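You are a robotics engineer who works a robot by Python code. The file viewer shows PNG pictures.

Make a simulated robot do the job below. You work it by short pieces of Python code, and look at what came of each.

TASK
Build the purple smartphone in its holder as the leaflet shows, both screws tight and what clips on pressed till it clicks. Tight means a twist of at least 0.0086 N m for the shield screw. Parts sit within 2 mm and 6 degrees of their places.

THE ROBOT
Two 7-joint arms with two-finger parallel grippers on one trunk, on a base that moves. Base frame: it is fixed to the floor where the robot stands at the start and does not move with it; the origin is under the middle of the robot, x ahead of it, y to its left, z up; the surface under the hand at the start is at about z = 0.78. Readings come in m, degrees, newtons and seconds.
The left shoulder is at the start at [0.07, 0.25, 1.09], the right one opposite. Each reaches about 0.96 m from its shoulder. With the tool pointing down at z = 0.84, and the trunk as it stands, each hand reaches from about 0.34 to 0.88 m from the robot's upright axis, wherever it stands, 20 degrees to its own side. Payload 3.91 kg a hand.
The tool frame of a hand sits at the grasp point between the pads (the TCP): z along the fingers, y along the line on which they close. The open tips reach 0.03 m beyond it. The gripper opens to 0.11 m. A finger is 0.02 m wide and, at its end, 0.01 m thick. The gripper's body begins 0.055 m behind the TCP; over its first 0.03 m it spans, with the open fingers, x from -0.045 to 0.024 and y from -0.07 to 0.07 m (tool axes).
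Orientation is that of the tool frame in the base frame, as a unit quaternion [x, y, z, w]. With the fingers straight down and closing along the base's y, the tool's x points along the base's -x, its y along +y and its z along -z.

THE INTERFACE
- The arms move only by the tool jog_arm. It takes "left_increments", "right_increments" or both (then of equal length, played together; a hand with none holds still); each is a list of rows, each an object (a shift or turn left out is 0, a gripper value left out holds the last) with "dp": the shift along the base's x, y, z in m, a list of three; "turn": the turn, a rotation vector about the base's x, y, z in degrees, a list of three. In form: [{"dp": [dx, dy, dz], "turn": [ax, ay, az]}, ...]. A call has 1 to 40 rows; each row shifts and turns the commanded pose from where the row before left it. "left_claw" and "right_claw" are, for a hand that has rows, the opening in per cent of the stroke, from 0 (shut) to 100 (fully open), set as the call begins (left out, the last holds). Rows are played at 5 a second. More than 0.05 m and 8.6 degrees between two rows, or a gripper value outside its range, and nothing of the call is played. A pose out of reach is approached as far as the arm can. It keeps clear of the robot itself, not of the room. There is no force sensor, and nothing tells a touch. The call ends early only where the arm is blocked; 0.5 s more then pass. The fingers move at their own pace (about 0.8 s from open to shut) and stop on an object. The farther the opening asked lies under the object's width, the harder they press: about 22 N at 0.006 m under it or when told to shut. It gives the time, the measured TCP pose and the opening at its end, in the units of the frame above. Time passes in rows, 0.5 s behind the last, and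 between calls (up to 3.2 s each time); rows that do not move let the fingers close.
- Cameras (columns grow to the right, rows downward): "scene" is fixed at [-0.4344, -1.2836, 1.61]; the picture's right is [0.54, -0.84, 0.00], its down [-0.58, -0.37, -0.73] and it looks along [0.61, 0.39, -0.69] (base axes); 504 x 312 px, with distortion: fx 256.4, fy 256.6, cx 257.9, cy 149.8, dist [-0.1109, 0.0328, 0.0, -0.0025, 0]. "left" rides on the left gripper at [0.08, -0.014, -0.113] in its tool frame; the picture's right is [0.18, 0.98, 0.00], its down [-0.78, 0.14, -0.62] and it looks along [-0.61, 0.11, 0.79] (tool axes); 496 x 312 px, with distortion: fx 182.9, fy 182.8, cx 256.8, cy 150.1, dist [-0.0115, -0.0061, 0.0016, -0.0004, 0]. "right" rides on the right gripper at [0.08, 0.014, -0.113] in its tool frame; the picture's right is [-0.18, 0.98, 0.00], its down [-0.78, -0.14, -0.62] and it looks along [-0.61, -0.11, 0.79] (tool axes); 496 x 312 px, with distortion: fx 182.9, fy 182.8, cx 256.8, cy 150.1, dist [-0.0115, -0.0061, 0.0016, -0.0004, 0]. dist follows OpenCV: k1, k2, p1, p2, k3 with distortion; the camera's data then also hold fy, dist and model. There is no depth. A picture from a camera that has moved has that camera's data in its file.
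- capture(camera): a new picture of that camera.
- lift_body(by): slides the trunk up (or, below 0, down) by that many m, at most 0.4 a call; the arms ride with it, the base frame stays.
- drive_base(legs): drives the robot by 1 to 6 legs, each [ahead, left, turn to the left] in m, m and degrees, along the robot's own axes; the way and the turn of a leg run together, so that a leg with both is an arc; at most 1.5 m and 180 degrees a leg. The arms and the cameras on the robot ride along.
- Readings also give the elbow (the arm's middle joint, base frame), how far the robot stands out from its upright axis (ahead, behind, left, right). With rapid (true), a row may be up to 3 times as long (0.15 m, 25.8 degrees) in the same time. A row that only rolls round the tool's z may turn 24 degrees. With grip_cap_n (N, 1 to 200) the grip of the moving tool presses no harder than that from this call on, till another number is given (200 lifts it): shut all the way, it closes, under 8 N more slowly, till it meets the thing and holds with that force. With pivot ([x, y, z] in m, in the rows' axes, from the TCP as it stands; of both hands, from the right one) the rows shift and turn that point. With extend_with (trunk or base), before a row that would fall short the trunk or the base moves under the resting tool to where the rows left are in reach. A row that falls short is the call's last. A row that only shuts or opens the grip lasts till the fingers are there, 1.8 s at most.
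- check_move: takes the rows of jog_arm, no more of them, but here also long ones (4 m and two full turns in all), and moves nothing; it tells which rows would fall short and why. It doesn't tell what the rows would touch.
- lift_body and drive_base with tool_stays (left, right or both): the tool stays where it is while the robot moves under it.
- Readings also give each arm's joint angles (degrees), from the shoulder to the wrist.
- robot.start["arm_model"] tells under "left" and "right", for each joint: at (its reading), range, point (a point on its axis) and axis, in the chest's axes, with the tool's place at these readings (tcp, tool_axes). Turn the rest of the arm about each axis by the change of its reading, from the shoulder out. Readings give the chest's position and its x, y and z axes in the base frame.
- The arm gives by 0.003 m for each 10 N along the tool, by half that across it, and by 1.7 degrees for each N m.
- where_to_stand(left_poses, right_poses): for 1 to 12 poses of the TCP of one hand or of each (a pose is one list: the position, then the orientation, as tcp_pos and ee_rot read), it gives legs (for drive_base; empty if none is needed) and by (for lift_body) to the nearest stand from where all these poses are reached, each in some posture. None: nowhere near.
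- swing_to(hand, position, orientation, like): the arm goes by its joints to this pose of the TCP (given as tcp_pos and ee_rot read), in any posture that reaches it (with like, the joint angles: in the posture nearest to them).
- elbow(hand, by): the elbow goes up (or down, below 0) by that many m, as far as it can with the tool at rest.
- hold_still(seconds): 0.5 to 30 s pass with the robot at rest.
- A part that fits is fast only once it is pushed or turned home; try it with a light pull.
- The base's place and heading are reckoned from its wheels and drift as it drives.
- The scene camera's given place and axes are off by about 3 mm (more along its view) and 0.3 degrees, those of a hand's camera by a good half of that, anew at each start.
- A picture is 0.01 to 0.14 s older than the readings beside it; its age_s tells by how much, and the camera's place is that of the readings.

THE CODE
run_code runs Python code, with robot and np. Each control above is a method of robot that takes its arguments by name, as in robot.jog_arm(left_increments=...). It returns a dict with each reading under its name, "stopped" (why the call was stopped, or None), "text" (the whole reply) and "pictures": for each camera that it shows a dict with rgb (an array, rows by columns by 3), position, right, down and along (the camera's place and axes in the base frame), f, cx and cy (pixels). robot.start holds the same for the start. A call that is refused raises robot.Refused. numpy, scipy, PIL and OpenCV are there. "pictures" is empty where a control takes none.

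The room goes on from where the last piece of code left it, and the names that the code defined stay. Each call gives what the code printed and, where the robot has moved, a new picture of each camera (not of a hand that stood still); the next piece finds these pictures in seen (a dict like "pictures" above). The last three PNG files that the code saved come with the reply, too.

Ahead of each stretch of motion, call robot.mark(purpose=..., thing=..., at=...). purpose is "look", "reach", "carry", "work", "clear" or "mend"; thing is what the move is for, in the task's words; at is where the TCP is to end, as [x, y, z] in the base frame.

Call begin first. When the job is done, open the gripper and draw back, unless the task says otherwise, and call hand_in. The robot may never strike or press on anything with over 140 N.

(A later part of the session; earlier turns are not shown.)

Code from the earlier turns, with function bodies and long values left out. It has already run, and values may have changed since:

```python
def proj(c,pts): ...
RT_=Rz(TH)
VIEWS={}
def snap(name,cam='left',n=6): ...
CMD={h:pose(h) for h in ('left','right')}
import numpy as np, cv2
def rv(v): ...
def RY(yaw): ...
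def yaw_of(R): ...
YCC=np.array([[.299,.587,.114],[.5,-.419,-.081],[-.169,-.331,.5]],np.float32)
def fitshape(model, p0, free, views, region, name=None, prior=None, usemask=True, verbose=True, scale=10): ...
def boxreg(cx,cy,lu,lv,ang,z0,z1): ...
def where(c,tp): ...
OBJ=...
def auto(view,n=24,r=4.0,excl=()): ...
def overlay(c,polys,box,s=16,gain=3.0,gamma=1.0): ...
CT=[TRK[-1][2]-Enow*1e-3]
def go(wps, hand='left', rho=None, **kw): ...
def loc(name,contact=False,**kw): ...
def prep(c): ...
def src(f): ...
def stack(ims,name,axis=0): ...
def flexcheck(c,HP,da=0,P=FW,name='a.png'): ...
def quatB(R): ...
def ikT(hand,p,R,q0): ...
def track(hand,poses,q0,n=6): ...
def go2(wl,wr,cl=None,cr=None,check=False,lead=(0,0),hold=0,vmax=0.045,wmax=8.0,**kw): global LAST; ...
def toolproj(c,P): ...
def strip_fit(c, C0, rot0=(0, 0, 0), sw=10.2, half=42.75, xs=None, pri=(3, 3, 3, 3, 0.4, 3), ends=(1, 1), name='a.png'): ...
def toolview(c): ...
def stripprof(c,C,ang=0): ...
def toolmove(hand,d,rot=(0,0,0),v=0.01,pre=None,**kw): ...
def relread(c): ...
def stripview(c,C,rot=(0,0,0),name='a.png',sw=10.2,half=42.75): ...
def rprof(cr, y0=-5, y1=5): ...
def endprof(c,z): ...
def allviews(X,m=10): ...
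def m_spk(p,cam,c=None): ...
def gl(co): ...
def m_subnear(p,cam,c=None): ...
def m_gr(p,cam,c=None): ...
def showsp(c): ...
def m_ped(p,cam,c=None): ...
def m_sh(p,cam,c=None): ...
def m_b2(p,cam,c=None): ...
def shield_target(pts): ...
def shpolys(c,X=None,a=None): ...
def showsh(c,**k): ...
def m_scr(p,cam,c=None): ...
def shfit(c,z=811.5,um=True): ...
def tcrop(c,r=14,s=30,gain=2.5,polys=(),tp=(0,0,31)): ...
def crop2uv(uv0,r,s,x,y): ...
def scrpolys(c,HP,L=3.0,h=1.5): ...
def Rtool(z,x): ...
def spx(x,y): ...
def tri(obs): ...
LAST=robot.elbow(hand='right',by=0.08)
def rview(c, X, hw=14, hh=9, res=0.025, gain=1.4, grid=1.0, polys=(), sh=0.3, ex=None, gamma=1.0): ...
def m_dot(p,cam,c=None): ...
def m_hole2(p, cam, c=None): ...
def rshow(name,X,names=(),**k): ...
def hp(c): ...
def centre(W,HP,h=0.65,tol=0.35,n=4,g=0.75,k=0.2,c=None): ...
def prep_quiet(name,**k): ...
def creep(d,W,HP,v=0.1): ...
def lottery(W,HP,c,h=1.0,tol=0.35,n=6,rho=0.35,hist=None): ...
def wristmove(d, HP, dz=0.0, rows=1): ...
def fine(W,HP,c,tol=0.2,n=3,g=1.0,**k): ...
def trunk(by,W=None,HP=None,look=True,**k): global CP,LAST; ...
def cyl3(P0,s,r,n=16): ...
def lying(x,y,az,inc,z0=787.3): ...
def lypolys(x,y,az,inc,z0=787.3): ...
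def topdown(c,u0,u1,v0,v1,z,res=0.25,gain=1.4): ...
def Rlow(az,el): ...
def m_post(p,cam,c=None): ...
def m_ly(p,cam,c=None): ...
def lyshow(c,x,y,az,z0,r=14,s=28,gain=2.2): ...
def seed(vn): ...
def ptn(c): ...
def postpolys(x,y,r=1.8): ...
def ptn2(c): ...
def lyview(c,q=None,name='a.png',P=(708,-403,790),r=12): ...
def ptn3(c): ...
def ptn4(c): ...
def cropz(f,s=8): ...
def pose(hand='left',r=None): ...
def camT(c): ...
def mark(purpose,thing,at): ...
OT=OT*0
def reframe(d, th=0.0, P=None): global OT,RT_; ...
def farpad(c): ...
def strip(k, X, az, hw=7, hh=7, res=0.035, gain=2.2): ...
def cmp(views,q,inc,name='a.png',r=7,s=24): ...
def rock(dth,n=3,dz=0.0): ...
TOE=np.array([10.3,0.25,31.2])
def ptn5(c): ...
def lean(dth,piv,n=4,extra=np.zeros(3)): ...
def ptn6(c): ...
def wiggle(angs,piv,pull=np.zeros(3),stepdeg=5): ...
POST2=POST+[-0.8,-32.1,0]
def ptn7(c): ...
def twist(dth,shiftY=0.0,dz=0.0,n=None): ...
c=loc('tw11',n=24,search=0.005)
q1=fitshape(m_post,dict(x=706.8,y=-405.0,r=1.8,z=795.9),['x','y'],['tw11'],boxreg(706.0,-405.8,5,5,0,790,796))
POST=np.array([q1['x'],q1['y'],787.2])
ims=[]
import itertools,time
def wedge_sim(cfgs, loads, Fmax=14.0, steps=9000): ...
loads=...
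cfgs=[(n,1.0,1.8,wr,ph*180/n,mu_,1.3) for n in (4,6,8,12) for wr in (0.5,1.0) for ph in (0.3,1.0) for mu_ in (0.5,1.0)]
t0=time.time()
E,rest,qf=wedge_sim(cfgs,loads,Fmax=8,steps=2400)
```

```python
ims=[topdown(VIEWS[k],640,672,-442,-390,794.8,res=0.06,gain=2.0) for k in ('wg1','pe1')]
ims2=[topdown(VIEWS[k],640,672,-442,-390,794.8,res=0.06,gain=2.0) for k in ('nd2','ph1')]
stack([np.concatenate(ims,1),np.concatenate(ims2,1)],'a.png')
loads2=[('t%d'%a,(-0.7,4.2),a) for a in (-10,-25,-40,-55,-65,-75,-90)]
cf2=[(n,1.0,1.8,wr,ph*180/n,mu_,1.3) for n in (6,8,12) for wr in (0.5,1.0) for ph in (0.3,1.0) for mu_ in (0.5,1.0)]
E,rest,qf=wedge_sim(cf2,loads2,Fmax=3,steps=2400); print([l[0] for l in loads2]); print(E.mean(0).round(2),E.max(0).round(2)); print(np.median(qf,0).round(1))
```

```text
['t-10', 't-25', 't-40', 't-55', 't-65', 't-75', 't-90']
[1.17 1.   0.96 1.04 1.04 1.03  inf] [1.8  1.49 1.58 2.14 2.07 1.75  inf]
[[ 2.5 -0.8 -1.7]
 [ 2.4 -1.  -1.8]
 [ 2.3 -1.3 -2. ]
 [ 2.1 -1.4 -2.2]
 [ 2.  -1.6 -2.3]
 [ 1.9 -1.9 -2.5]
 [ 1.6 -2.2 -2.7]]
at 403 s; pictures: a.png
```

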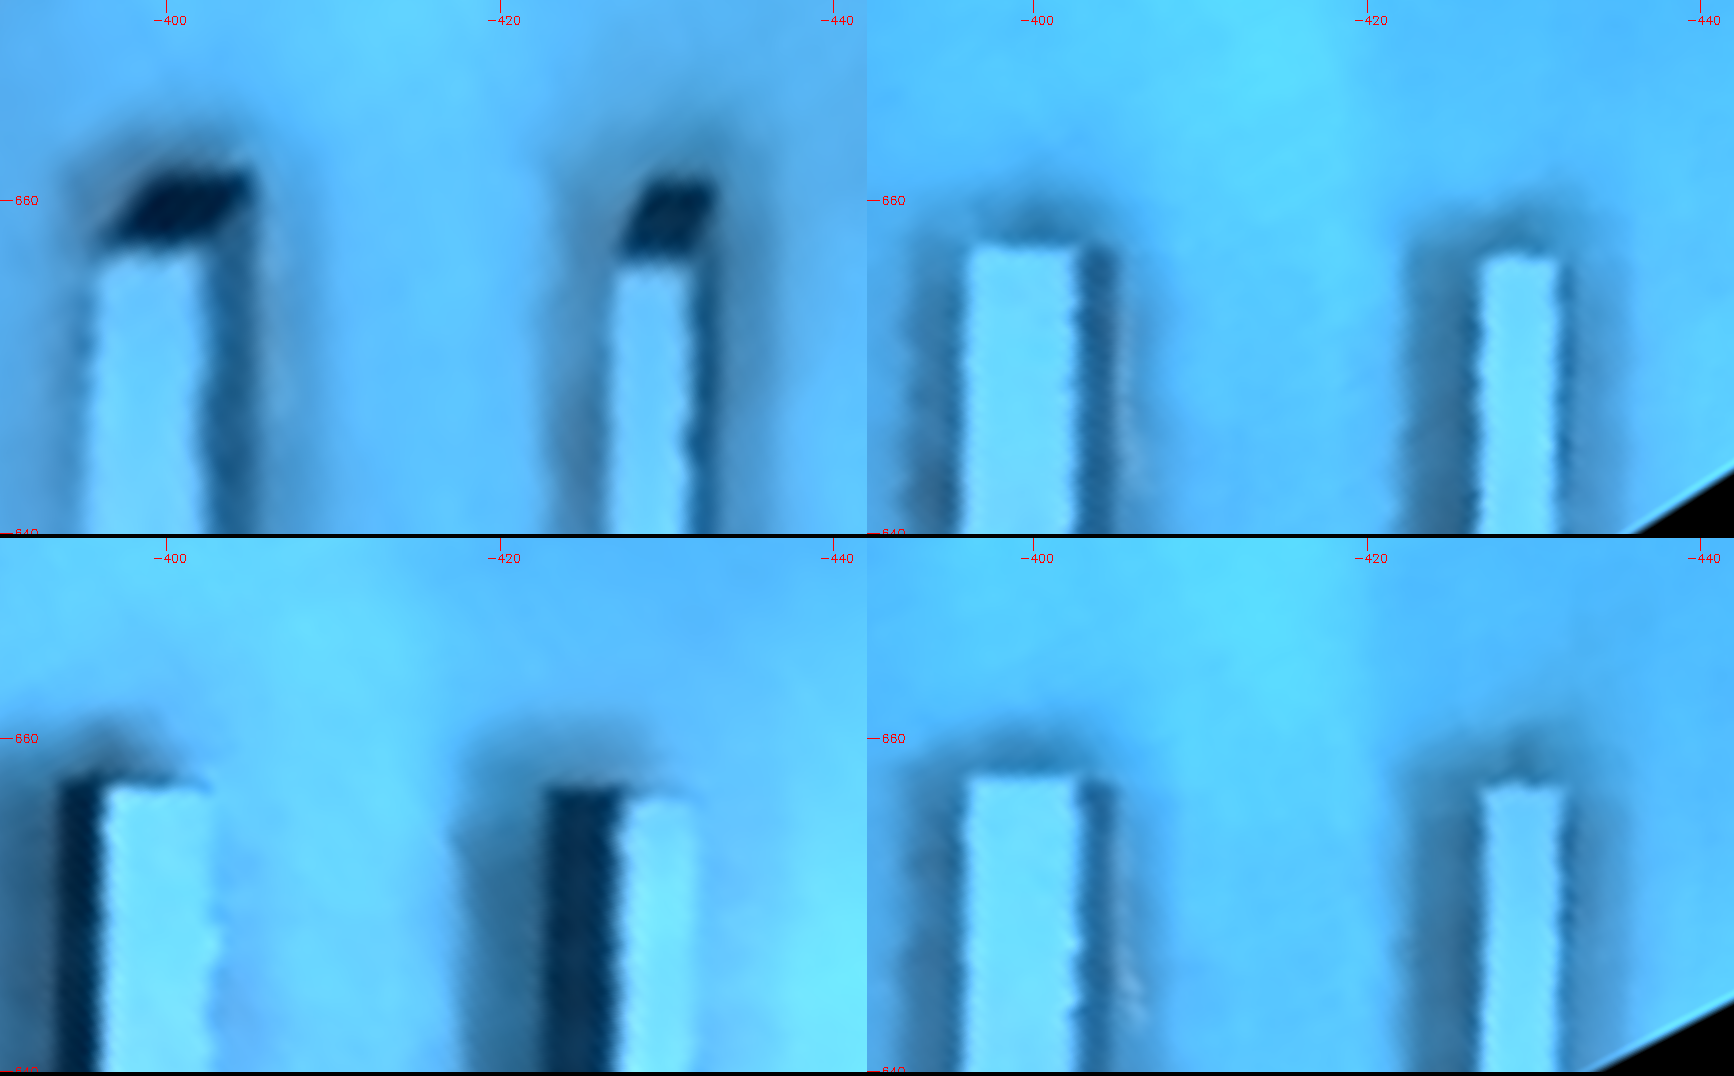

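```python
import time
from PIL import Image
cl=snap('cur_l','left',n=12); cr=snap('cur_r','right',n=12); cs=snap('cur_s','scene',n=6)
def up(c,s=3): return cv2.resize(c['rgb'],None,fx=s,fy=s,interpolation=cv2.INTER_CUBIC)
Image.fromarray(up(cl)).save('a.png'); Image.fromarray(up(cr)).save('b.png'); Image.fromarray(up(cs)).save('c.png')
print(LAST['text'])
print(POST,POST2)
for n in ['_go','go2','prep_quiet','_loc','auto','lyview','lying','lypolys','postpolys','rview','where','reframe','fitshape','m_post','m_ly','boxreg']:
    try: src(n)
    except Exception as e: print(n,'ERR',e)
```

```text
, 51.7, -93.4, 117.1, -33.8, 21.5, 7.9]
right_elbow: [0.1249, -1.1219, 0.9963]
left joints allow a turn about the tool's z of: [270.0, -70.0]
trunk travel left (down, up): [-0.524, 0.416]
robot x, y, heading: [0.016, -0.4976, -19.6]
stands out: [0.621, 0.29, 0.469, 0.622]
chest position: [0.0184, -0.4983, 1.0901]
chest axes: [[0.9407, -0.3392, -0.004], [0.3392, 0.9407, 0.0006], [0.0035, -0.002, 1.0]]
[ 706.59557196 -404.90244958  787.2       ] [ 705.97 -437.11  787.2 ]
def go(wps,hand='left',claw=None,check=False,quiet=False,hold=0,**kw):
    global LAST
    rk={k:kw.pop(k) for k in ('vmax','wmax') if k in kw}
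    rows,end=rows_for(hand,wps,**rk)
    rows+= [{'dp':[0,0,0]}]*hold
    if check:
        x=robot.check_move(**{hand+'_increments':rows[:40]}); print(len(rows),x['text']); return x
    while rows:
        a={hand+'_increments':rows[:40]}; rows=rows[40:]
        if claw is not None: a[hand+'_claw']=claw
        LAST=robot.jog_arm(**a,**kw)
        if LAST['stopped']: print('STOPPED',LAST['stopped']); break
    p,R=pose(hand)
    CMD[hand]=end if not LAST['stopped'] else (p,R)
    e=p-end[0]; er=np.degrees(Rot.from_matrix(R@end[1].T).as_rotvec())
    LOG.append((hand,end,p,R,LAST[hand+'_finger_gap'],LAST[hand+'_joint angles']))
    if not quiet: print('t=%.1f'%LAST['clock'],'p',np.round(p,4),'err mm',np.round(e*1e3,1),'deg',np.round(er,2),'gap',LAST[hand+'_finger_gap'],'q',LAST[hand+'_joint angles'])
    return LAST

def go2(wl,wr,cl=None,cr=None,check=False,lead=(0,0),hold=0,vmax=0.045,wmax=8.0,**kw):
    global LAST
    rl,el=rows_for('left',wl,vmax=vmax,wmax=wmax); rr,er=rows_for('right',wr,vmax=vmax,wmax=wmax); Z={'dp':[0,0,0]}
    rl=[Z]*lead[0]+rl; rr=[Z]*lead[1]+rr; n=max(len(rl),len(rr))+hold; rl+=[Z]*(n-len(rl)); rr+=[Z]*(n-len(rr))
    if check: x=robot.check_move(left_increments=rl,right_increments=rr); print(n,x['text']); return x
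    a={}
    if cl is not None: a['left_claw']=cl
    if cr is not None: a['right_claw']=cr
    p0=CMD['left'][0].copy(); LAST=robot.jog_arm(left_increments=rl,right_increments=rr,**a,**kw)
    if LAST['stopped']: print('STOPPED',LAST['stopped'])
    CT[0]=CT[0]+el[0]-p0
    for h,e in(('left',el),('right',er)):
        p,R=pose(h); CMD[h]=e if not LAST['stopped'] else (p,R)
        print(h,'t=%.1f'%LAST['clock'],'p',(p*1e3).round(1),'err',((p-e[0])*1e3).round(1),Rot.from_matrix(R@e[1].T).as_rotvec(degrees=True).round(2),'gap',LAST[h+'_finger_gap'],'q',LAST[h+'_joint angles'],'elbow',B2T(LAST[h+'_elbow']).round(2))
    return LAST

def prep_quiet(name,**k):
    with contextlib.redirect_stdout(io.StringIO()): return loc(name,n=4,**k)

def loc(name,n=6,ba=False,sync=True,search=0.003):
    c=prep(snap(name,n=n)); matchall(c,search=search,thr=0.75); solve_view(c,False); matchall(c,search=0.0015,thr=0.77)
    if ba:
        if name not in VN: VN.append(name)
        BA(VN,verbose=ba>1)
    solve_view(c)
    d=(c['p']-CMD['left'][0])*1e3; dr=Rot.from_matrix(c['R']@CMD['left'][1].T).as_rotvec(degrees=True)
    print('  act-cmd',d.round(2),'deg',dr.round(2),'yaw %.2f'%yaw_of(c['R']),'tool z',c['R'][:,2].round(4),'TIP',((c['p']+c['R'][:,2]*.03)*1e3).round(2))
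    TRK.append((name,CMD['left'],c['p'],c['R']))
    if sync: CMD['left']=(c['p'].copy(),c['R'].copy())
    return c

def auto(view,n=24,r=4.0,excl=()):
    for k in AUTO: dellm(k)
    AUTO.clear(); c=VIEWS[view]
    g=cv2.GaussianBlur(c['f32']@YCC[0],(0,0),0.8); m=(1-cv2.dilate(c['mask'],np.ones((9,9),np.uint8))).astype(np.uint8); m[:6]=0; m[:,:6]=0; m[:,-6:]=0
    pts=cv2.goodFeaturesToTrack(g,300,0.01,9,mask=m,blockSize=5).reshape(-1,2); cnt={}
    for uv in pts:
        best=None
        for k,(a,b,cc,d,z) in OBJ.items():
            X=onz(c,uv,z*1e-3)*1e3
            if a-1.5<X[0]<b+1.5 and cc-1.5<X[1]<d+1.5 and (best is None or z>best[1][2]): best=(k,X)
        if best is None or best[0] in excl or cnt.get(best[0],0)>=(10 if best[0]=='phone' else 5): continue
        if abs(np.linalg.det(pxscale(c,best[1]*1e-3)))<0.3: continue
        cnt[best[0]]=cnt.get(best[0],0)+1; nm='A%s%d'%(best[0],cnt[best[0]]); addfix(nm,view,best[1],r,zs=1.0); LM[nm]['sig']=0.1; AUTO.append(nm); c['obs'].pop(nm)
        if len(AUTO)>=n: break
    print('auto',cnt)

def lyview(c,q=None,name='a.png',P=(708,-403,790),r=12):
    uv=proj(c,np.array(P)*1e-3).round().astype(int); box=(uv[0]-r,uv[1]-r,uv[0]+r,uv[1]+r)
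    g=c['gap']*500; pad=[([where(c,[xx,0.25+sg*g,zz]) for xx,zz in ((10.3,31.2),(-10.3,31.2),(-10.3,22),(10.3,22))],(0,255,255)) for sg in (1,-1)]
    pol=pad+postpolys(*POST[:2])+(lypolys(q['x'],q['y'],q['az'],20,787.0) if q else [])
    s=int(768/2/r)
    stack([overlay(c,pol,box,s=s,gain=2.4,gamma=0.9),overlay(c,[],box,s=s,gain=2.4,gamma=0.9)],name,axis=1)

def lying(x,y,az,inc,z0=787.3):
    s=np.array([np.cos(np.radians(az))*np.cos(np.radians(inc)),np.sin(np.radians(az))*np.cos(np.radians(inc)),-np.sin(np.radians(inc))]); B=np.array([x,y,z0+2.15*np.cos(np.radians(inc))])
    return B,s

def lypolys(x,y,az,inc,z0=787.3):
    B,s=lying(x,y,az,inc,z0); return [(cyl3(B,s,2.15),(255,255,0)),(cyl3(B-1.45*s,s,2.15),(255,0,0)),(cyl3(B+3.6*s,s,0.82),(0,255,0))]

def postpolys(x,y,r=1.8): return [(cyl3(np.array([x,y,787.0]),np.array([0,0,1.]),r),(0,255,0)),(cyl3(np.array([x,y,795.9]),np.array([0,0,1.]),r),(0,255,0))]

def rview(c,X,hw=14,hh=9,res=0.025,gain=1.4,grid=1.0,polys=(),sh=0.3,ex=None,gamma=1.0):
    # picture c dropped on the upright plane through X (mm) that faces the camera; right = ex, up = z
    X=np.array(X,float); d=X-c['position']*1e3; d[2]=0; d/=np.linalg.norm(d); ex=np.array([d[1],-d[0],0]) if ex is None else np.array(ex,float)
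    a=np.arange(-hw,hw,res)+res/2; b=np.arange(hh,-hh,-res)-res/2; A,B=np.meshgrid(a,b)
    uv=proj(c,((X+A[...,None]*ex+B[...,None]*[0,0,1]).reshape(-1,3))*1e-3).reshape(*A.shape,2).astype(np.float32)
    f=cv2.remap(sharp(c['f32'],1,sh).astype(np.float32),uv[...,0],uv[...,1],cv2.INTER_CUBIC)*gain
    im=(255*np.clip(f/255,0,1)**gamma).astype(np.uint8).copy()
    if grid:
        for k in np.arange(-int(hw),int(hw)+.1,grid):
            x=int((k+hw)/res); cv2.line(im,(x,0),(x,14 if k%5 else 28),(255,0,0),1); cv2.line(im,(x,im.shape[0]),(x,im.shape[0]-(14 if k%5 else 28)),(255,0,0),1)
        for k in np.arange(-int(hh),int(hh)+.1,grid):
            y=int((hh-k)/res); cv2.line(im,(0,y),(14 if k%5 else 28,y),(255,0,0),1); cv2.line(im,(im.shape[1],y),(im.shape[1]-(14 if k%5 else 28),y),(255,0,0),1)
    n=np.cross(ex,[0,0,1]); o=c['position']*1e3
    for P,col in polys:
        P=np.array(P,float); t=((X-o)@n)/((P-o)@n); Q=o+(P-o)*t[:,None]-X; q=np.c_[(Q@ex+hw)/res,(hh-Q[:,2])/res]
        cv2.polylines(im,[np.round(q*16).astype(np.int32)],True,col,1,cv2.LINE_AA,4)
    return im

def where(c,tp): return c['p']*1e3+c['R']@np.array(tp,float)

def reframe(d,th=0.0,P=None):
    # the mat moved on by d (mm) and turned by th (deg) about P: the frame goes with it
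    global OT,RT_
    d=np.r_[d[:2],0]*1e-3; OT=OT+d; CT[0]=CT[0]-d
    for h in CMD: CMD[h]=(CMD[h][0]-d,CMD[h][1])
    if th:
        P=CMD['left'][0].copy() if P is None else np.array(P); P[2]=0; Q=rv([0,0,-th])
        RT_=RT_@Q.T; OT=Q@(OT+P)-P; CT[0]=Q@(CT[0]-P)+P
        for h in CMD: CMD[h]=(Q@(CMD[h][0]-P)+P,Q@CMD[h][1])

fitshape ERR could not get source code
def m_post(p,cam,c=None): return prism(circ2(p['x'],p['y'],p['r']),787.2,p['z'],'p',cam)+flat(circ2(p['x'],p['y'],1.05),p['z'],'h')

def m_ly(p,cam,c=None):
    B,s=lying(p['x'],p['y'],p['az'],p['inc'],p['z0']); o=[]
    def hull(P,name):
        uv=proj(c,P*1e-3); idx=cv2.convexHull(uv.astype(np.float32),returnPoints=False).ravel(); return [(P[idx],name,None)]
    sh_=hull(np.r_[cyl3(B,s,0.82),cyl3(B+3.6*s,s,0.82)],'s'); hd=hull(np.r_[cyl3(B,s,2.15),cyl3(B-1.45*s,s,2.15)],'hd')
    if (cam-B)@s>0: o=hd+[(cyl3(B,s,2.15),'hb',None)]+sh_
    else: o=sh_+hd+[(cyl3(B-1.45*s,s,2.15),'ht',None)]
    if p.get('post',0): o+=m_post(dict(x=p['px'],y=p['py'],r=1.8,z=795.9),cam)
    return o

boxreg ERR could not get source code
at 403 s; pictures: a.png, b.png, c.png
```

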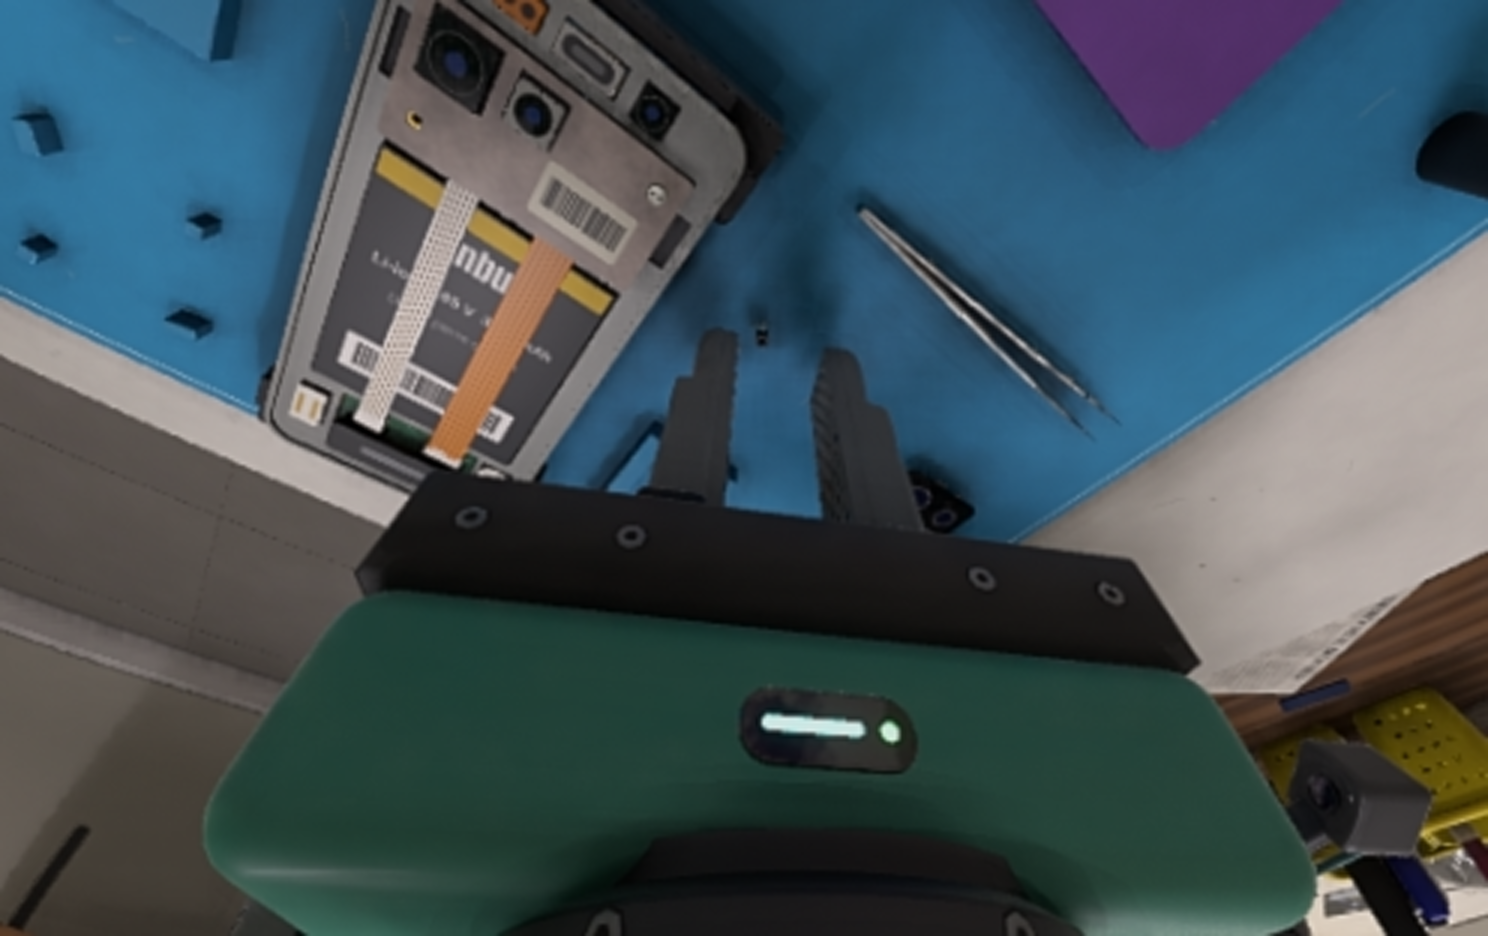

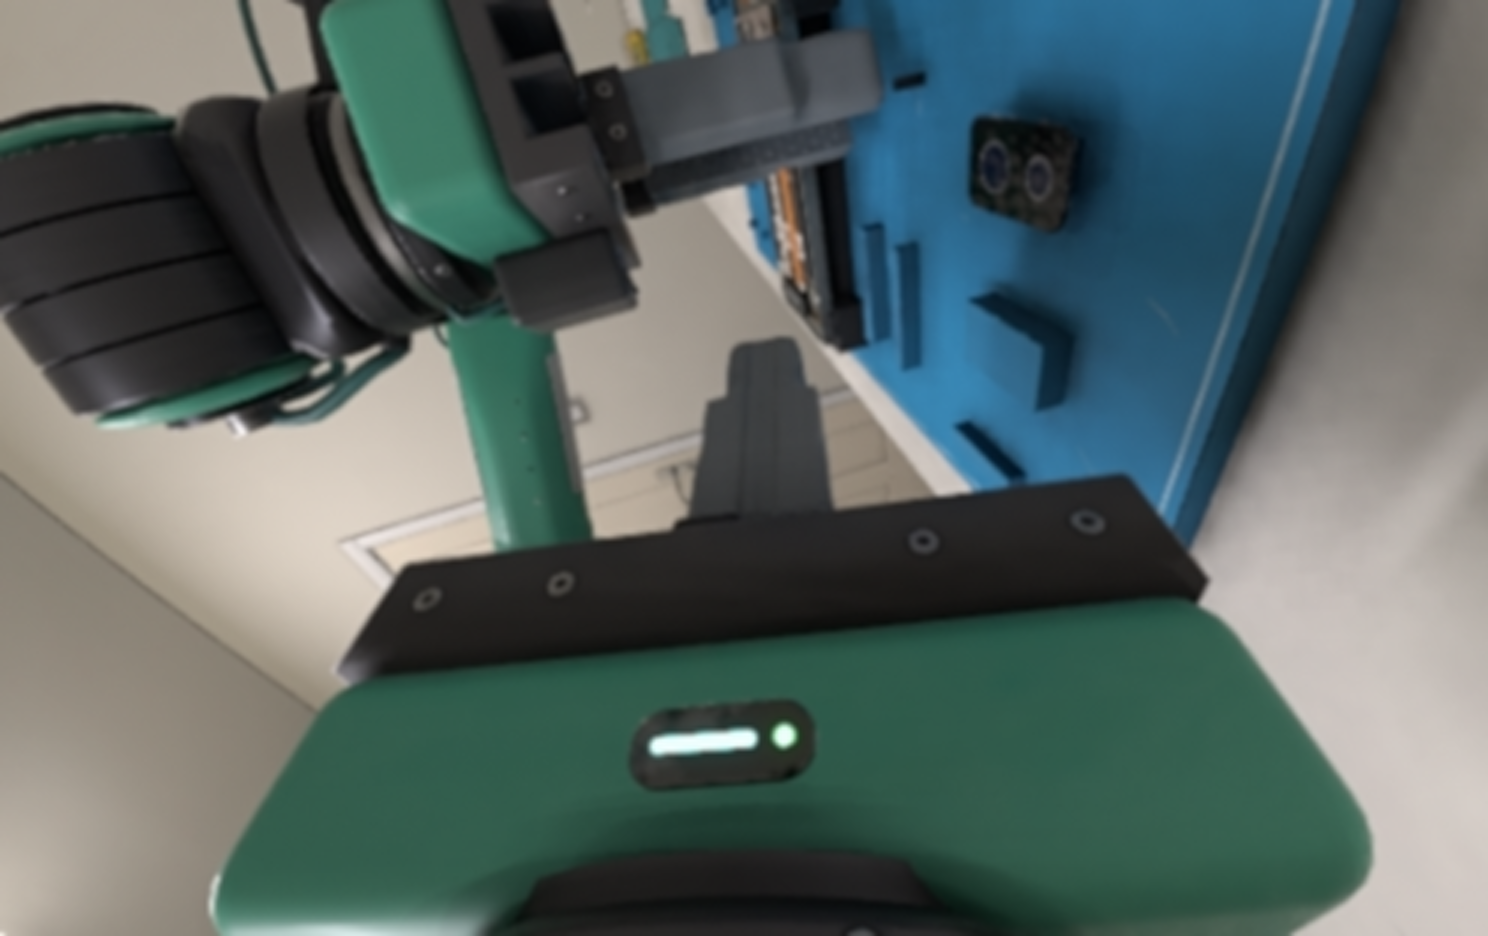

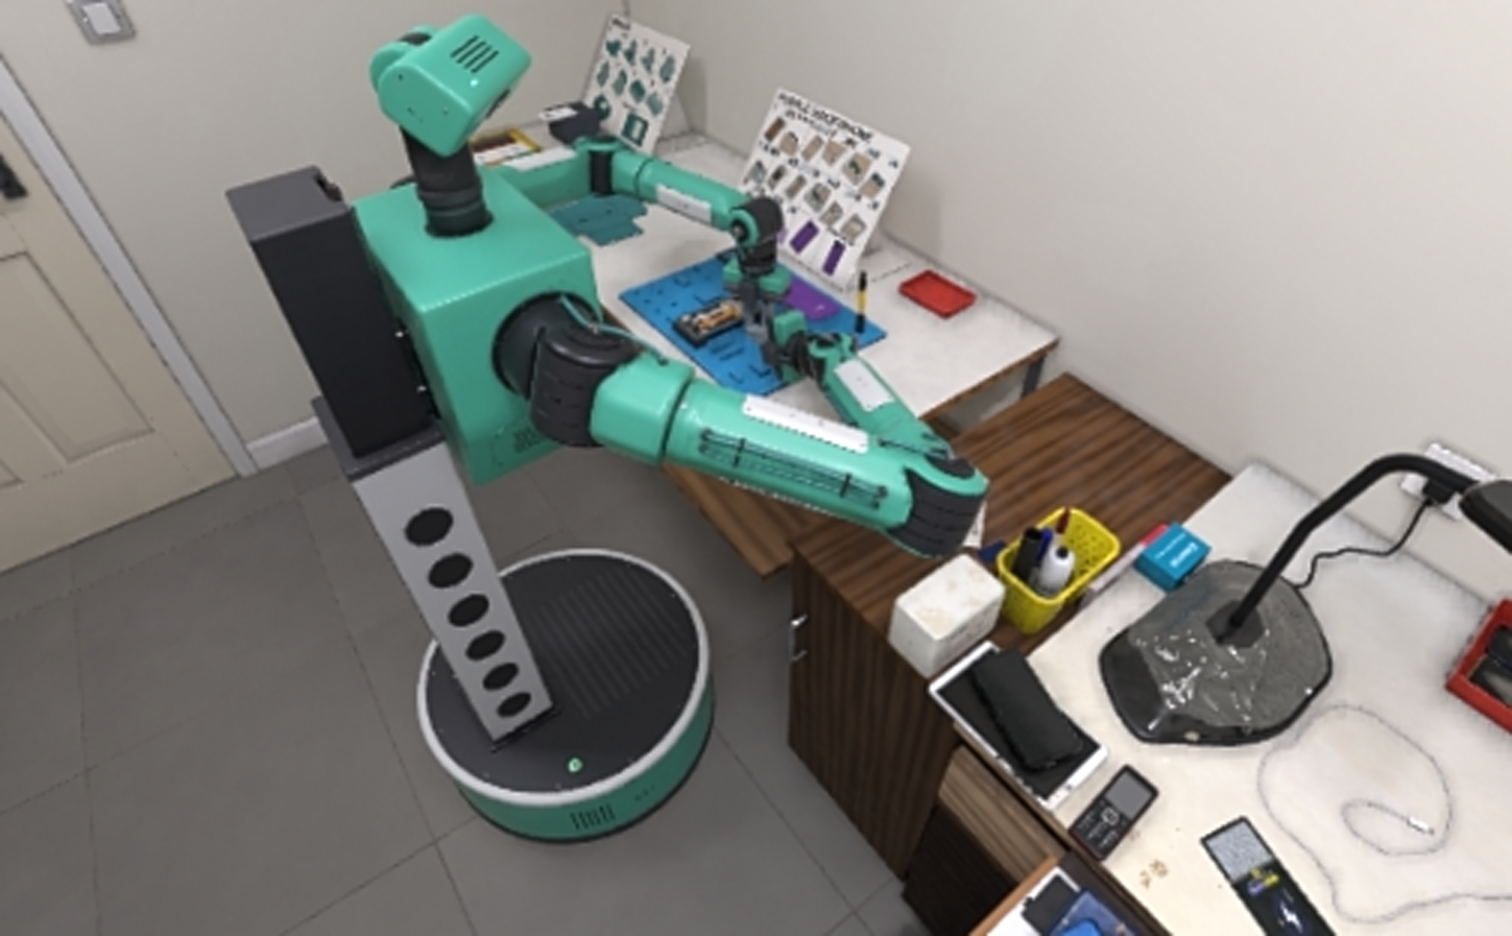

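```python
for n in ['pe1','ph1','wg1','lw1','tw1','tw11','sh4','sh5','sh6','sh7']:
    c=VIEWS[n]; print(n,(c['position']*1e3).round(0),round(yaw_of(c['R']),1) if 'R' in c else None)
stack([topdown(VIEWS[n],620,760,-470,-360,794.8,res=0.2,gain=1.8) for n in ('pe1','ph1','tw1')],'a.png',axis=1)
x=go([(CMD['right'][0]+[0,-0.04,0.004],None)],hand='right',check=True)
print(CMD['right'],CMD['left'],CT[0], OBJ.keys())
```

```text
pe1 [ 653. -445.  945.] 22.3
ph1 [ 649. -440.  943.] 17.0
wg1 [ 744. -465.  945.] 106.4
lw1 [ 762. -462.  948.] 102.3
tw1 [ 749. -348.  947.] -133.9
tw11 [ 767. -361.  944.] -153.2
sh4 [ 606. -351.  964.] -0.7
sh5 [ 638. -350.  961.] -1.1
sh6 [ 638. -351.  964.] -1.1
sh7 [ 626. -386.  968.] -1.1
2 every row is in reach
(array([ 0.64472101, -0.49807772,  0.866     ]), array([[ 0.99976958, -0.00555578,  0.02073447],
       [-0.0214659 , -0.25875941,  0.96570326],
       [ 0.        , -0.96592583, -0.25881905]])) (array([ 0.70302661, -0.41239753,  0.82872606]), array([[ 0.89280599,  0.45043916,  0.00142368],
       [ 0.45044136, -0.89279979, -0.00333419],
       [-0.00023079,  0.00361807, -0.99999343]])) [ 0.70528239 -0.41477874  0.83090031] dict_keys(['cover', 'deco', 'phone', 'mid', 'batt', 'spk', 'flex', 'shield', 'fped', 'shped'])
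at 403 s; pictures: scene, a.png
```

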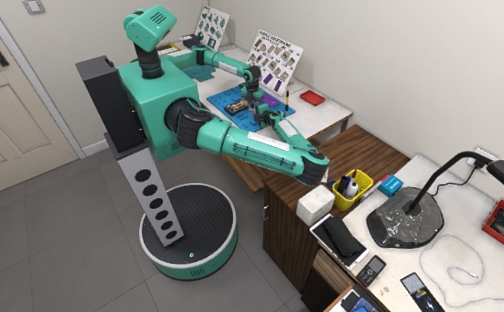

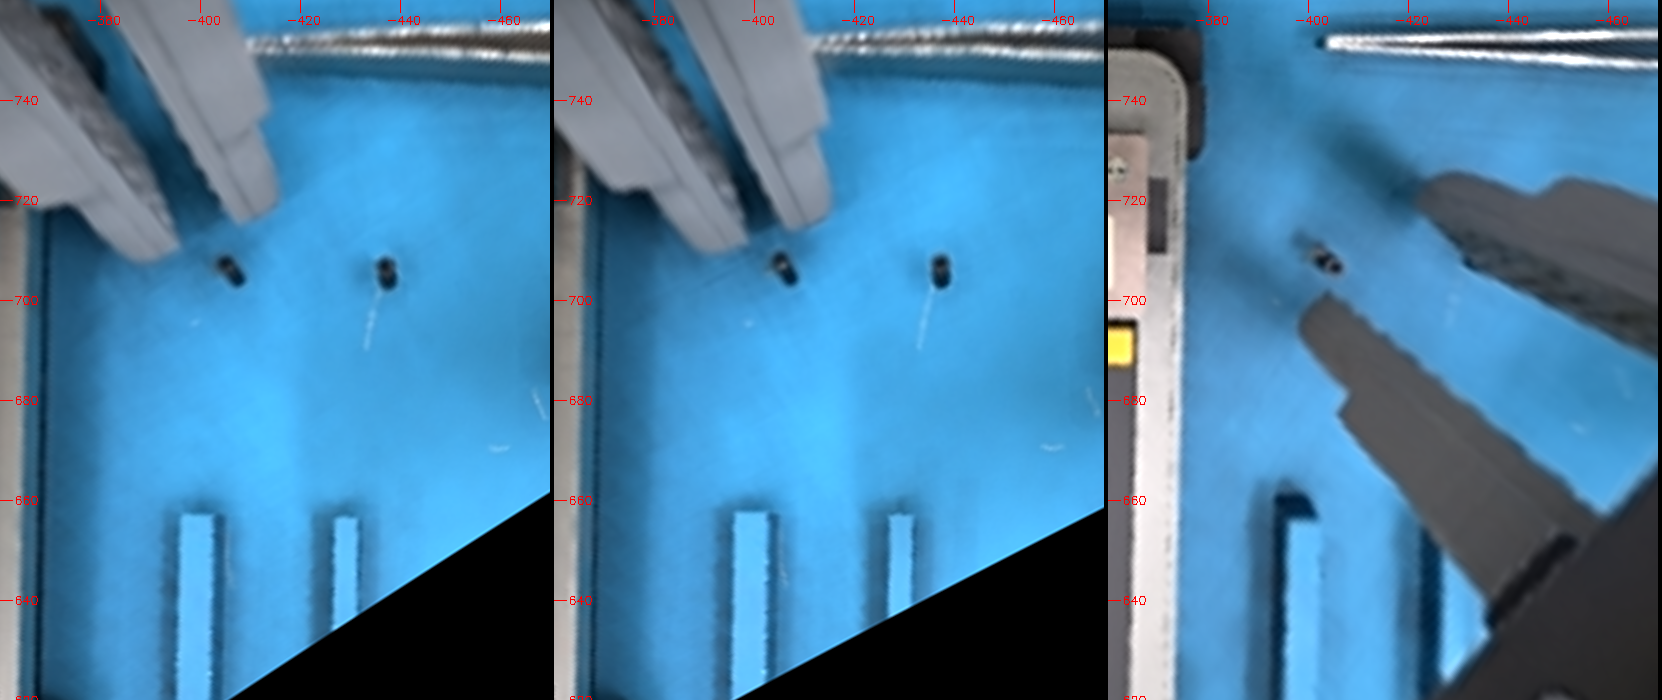

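```python
POST=np.array([707.0,-404.9,787.2]); RAIL=np.array([656.8,-431.5,787.2])
def XY(th): t=np.radians(th); return np.array([np.cos(t),np.sin(t),0]),np.array([-np.sin(t),np.cos(t),0])
def pose_tw(th,gap,toeX,padY,z):
    X,Y=XY(th); R=RY(th+180); W=POST+toeX*X+(padY-gap/2)*Y; W[2]=z
    return (W-R@np.array(TOE,float))*1e-3,R
def ptn8(c):
    R=c['R']; X=R[:,0]*[1,1,0]; X/=np.linalg.norm(X); Y=np.array([-X[1],X[0],0]); g=c['gap']*500
    t=where(c,TOE); e=t-POST; e2=t-RAIL; z1=where(c,[10.3,0.25-g,31.2])[2]; z2=where(c,[-10.3,0.25+g,31.2])[2]
    print('theta %.2f | toe X %.2f  pad1 Y %.2f | heel-rail %.2f  pad2 Y rel rail %.2f | z1 %.2f z2 %.2f'%(np.degrees(np.arctan2(X[1],X[0])),e@X,e@Y+g,e2@X-20.6,e2@Y-g,z1,z2),'gap',c['gap'],'tz',R[:,2].round(4)[:2],'off',c['off'].round(1),'q7',c['q'][6])
pc,Rc=pose_tw(-38,50.3,-3.0,1.8,799.5)
Q=rv([0,0,4.0]); R1=Q@Rc; p1=pc.copy()
print(pc*1e3,yaw_of(R1))
p0,R0=CMD['left']
mid=(0.5*(p0+p1)+[0,-0.002,0.010],rv([0,0,-30])@R0)
wl=[mid,(p1,R1)]; wr=[(CMD['right'][0]+[0,-0.042,0.004],None)]
go2(wl,wr,check=True,lead=(2,0))
mark('mend','screw jammed in its post',p1)
go2(wl,wr,cl=45.3,lead=(2,0),grip_cap_n=200)
c=loc('rt1',search=0.005); ptn8(c)
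Image.fromarray(up(c)).save('a.png')
```

```text
[ 682.2976769  -414.91475079  830.7       ] 145.99999999999997
10 every row is in reach
left t=405.8 p [ 682.7 -415.   831.2] err [ 0.4 -0.1  0.5] [ 0.23 -0.03  0.15] gap 0.0499 q [82.3, 25.8, -91.0, 107.5, -98.1, 87.9, 49.0] elbow [ 0.62 -0.07  1.04]
right t=405.8 p [ 645.3 -538.1  865.6] err [ 0.6  2.  -4.4] [-0.2   0.1  -0.23] gap 0.0 q [66.7, 57.2, -90.0, 117.3, -31.8, 27.0, 4.7] elbow [ 0.45 -1.05  1.  ]
pose [ 683.58 -415.05  831.65] sd [0.2  0.21 0.56] n 2 rms px 0.17 d_read [ 0.61 -0.45 -0.35  0.   -0.    0.03] bad []
  act-cmd [ 1.28 -0.14  0.95] deg [0.16 0.01 0.17] yaw 146.17 tool z [-0.0002  0.0029 -1.    ] TIP [ 683.57 -414.97  801.65]
  off-mean [-0.49  0.35  0.19]
theta -33.83 | toe X -3.56  pad1 Y 3.30 | heel-rail 2.73  pad2 Y rel rail 3.44 | z1 800.49 z2 800.41 gap 0.0499 tz [-0.0002  0.0029] off [-0.5  0.4  0.2] q7 49.0
at 406 s; pictures: scene, right, left, a.png
```

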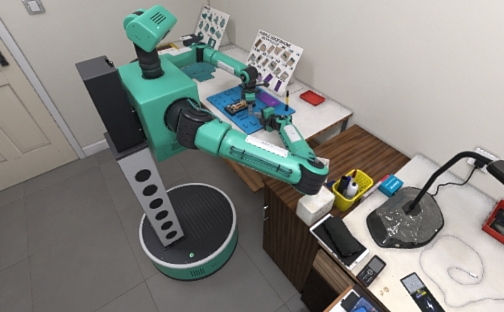

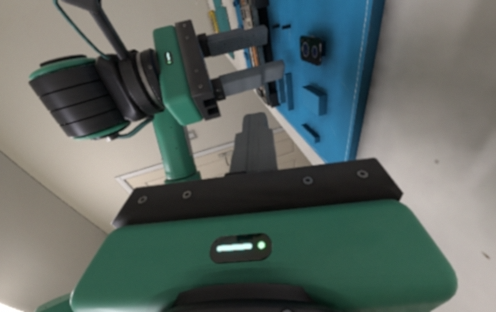

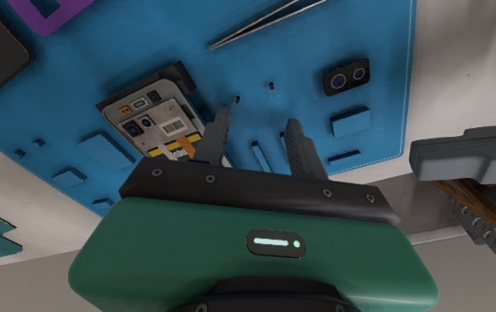

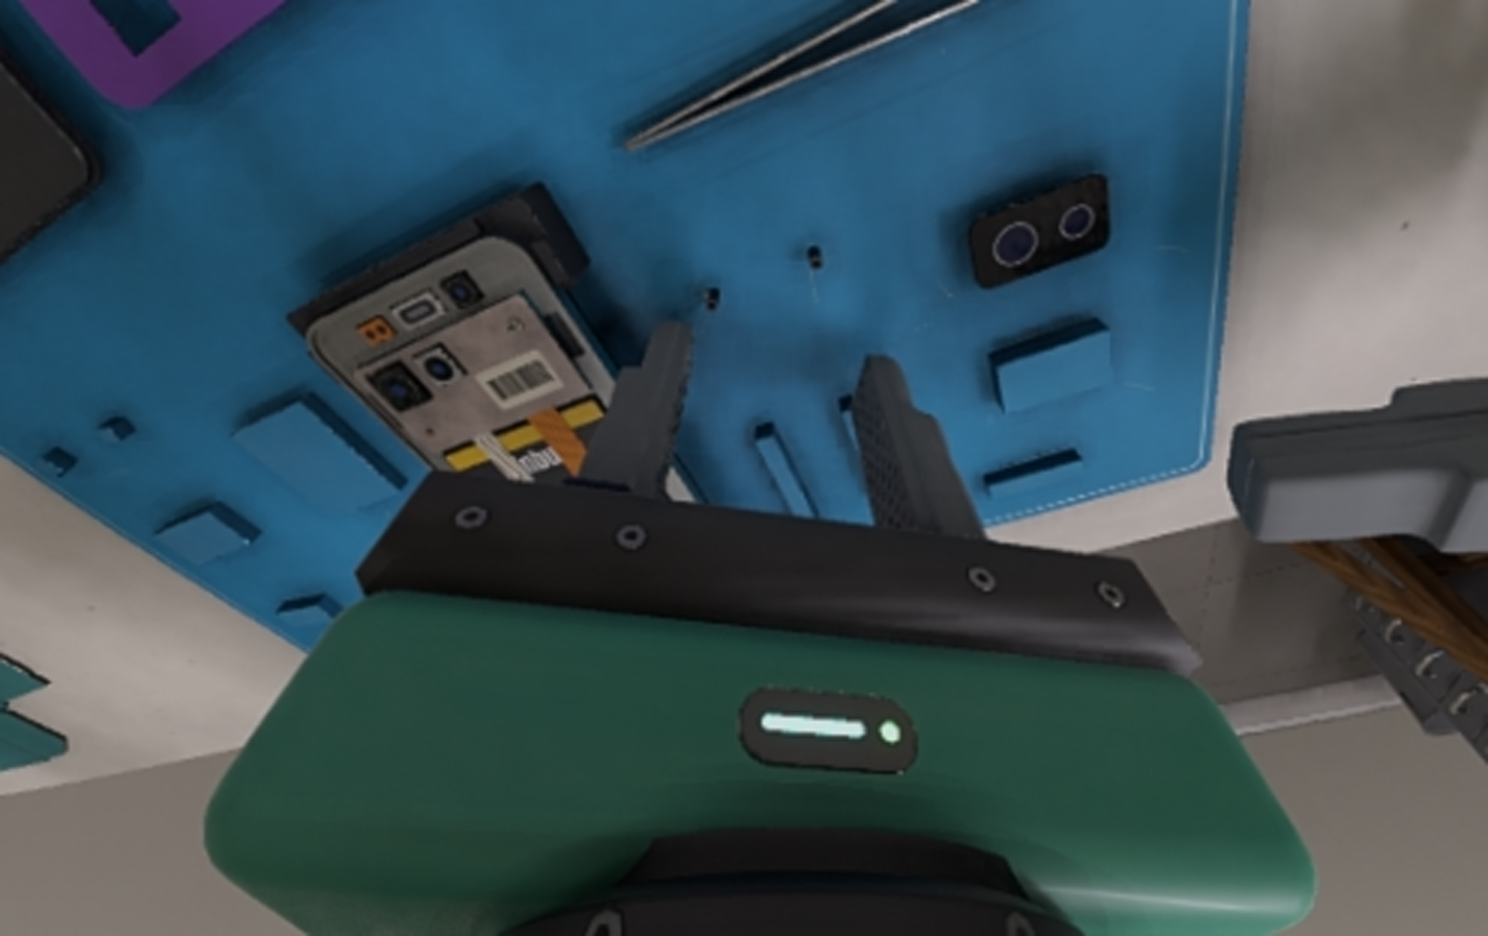

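```python
import inspect
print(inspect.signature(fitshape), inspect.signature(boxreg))
c=VIEWS['rt1']
auto('rt1',excl=('batt','flex','spk','shield'))
c2=snap('rt1b',n=24); c2['p']=c['p']; c2['R']=c['R']
for k in ('position','right','down','along'): c2[k]=c[k]
stack([topdown(c2,640,730,-445,-385,794.8,res=0.1,gain=2.0),topdown(c2,640,730,-445,-385,788.5,res=0.1,gain=2.0)],'b.png',axis=1)
lyview(c2,dict(x=POST[0]+1.44-0.26,y=POST[1]+0.58+0.65,az=112),P=(707,-403,790),r=12)
```

```text
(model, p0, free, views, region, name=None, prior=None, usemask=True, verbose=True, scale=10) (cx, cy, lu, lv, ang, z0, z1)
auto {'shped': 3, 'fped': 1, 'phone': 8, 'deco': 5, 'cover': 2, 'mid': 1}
at 406 s; pictures: b.png, a.png
```

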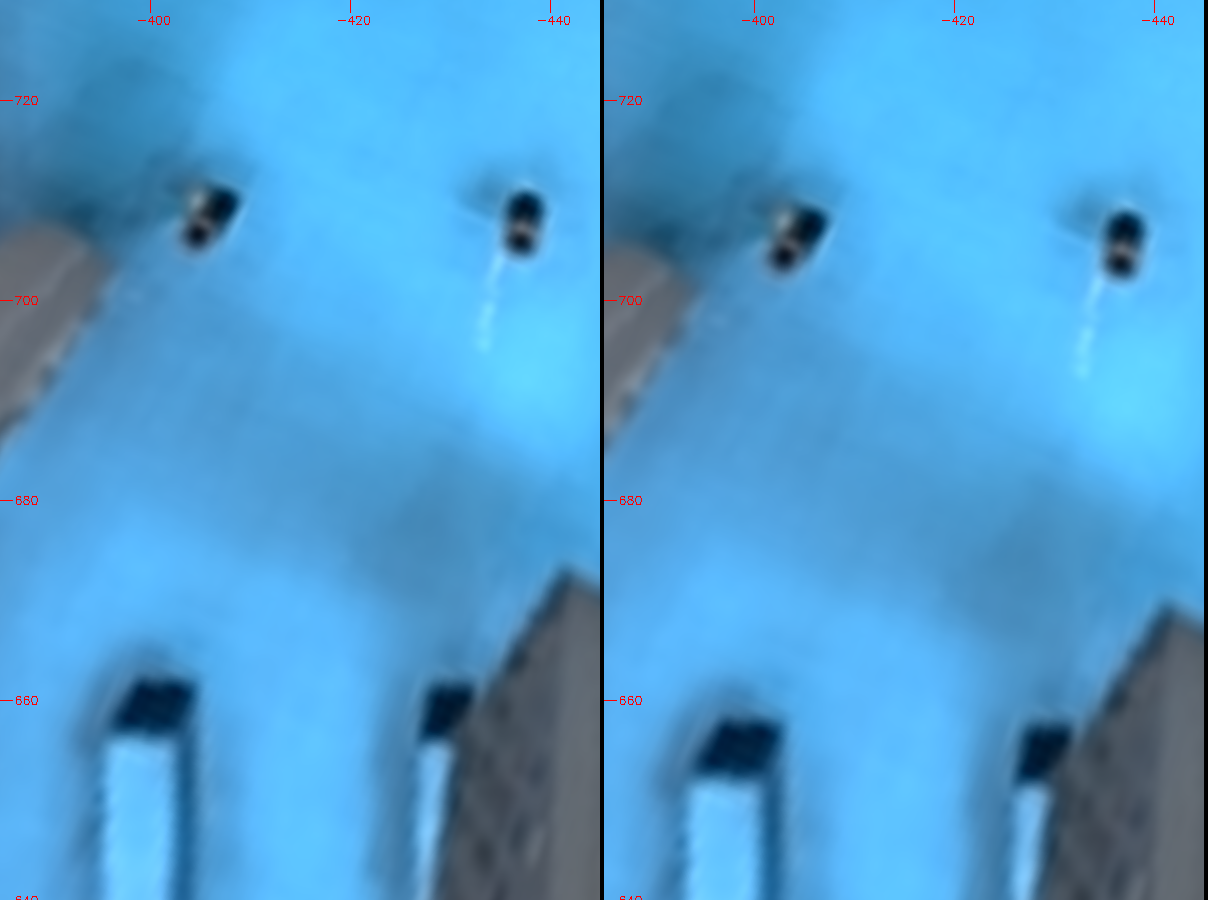

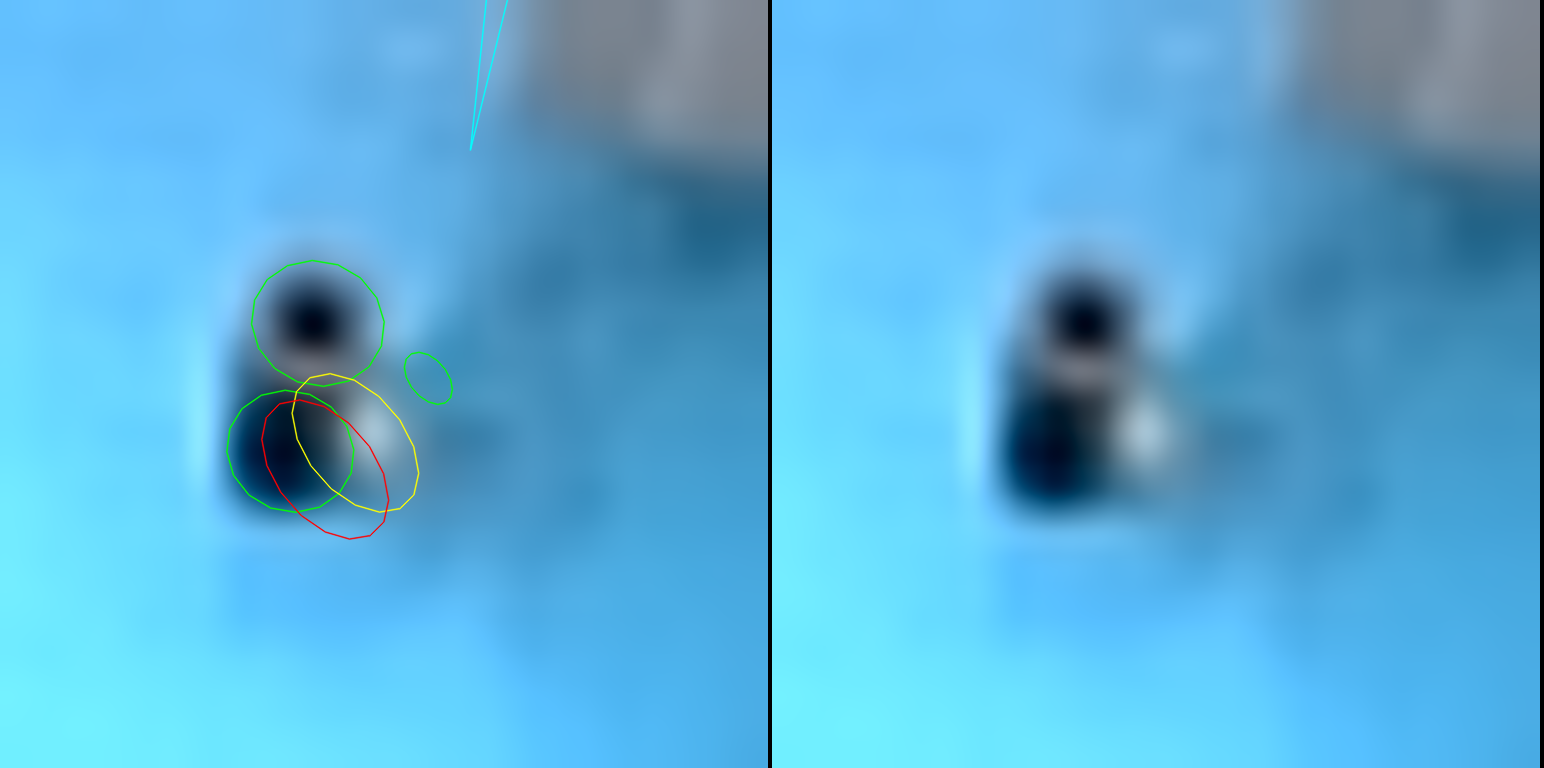

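```python
cr=snap('rt1r','right',n=24)
def crop(c,P,r=10,s=30,mode='rgb',gain=2.4,polys=()):
    uv=proj(c,np.array(P)*1e-3).round().astype(int); box=(uv[0]-r,uv[1]-r,uv[0]+r,uv[1]+r)
    if mode=='rgb': return overlay(c,list(polys),box,s=s,gain=gain,gamma=0.9)
    d=dict(c); f=c['f32']; ch={'r':f[...,0],'y':f@YCC[0]}[mode]; w=ch[box[1]:box[3],box[0]:box[2]]; m=np.median(w)
    g=np.clip(128+(ch-m)*5,0,255); d['f32']=np.repeat(g[...,None],3,2).astype(np.float32); d['rgb']=d['f32'].astype(np.uint8)
    return overlay(d,list(polys),box,s=s,gain=1,gamma=1)
pol=postpolys(*POST[:2])+lypolys(POST[0]+1.44-0.26,POST[1]+0.58+0.65,112,0,786.8)
rows=[]
for mode in ('y','r'):
    rows.append(np.concatenate([crop(VIEWS[n],(707,-403,790),r=9,s=26,mode=mode,polys=pol if mode=='r' else ()) for n in ('rt1b','tw11','tw1','lw1')],1))
Image.fromarray(np.concatenate(rows,0)).save('a.png')
stack([rview(VIEWS[n],(707,-404,790),hw=10,hh=8,res=0.025,ex=[1,0,0],gain=2.2) for n in ('rt1r',)],'b.png',axis=1)
```

```text
at 406 s; pictures: a.png, b.png
```

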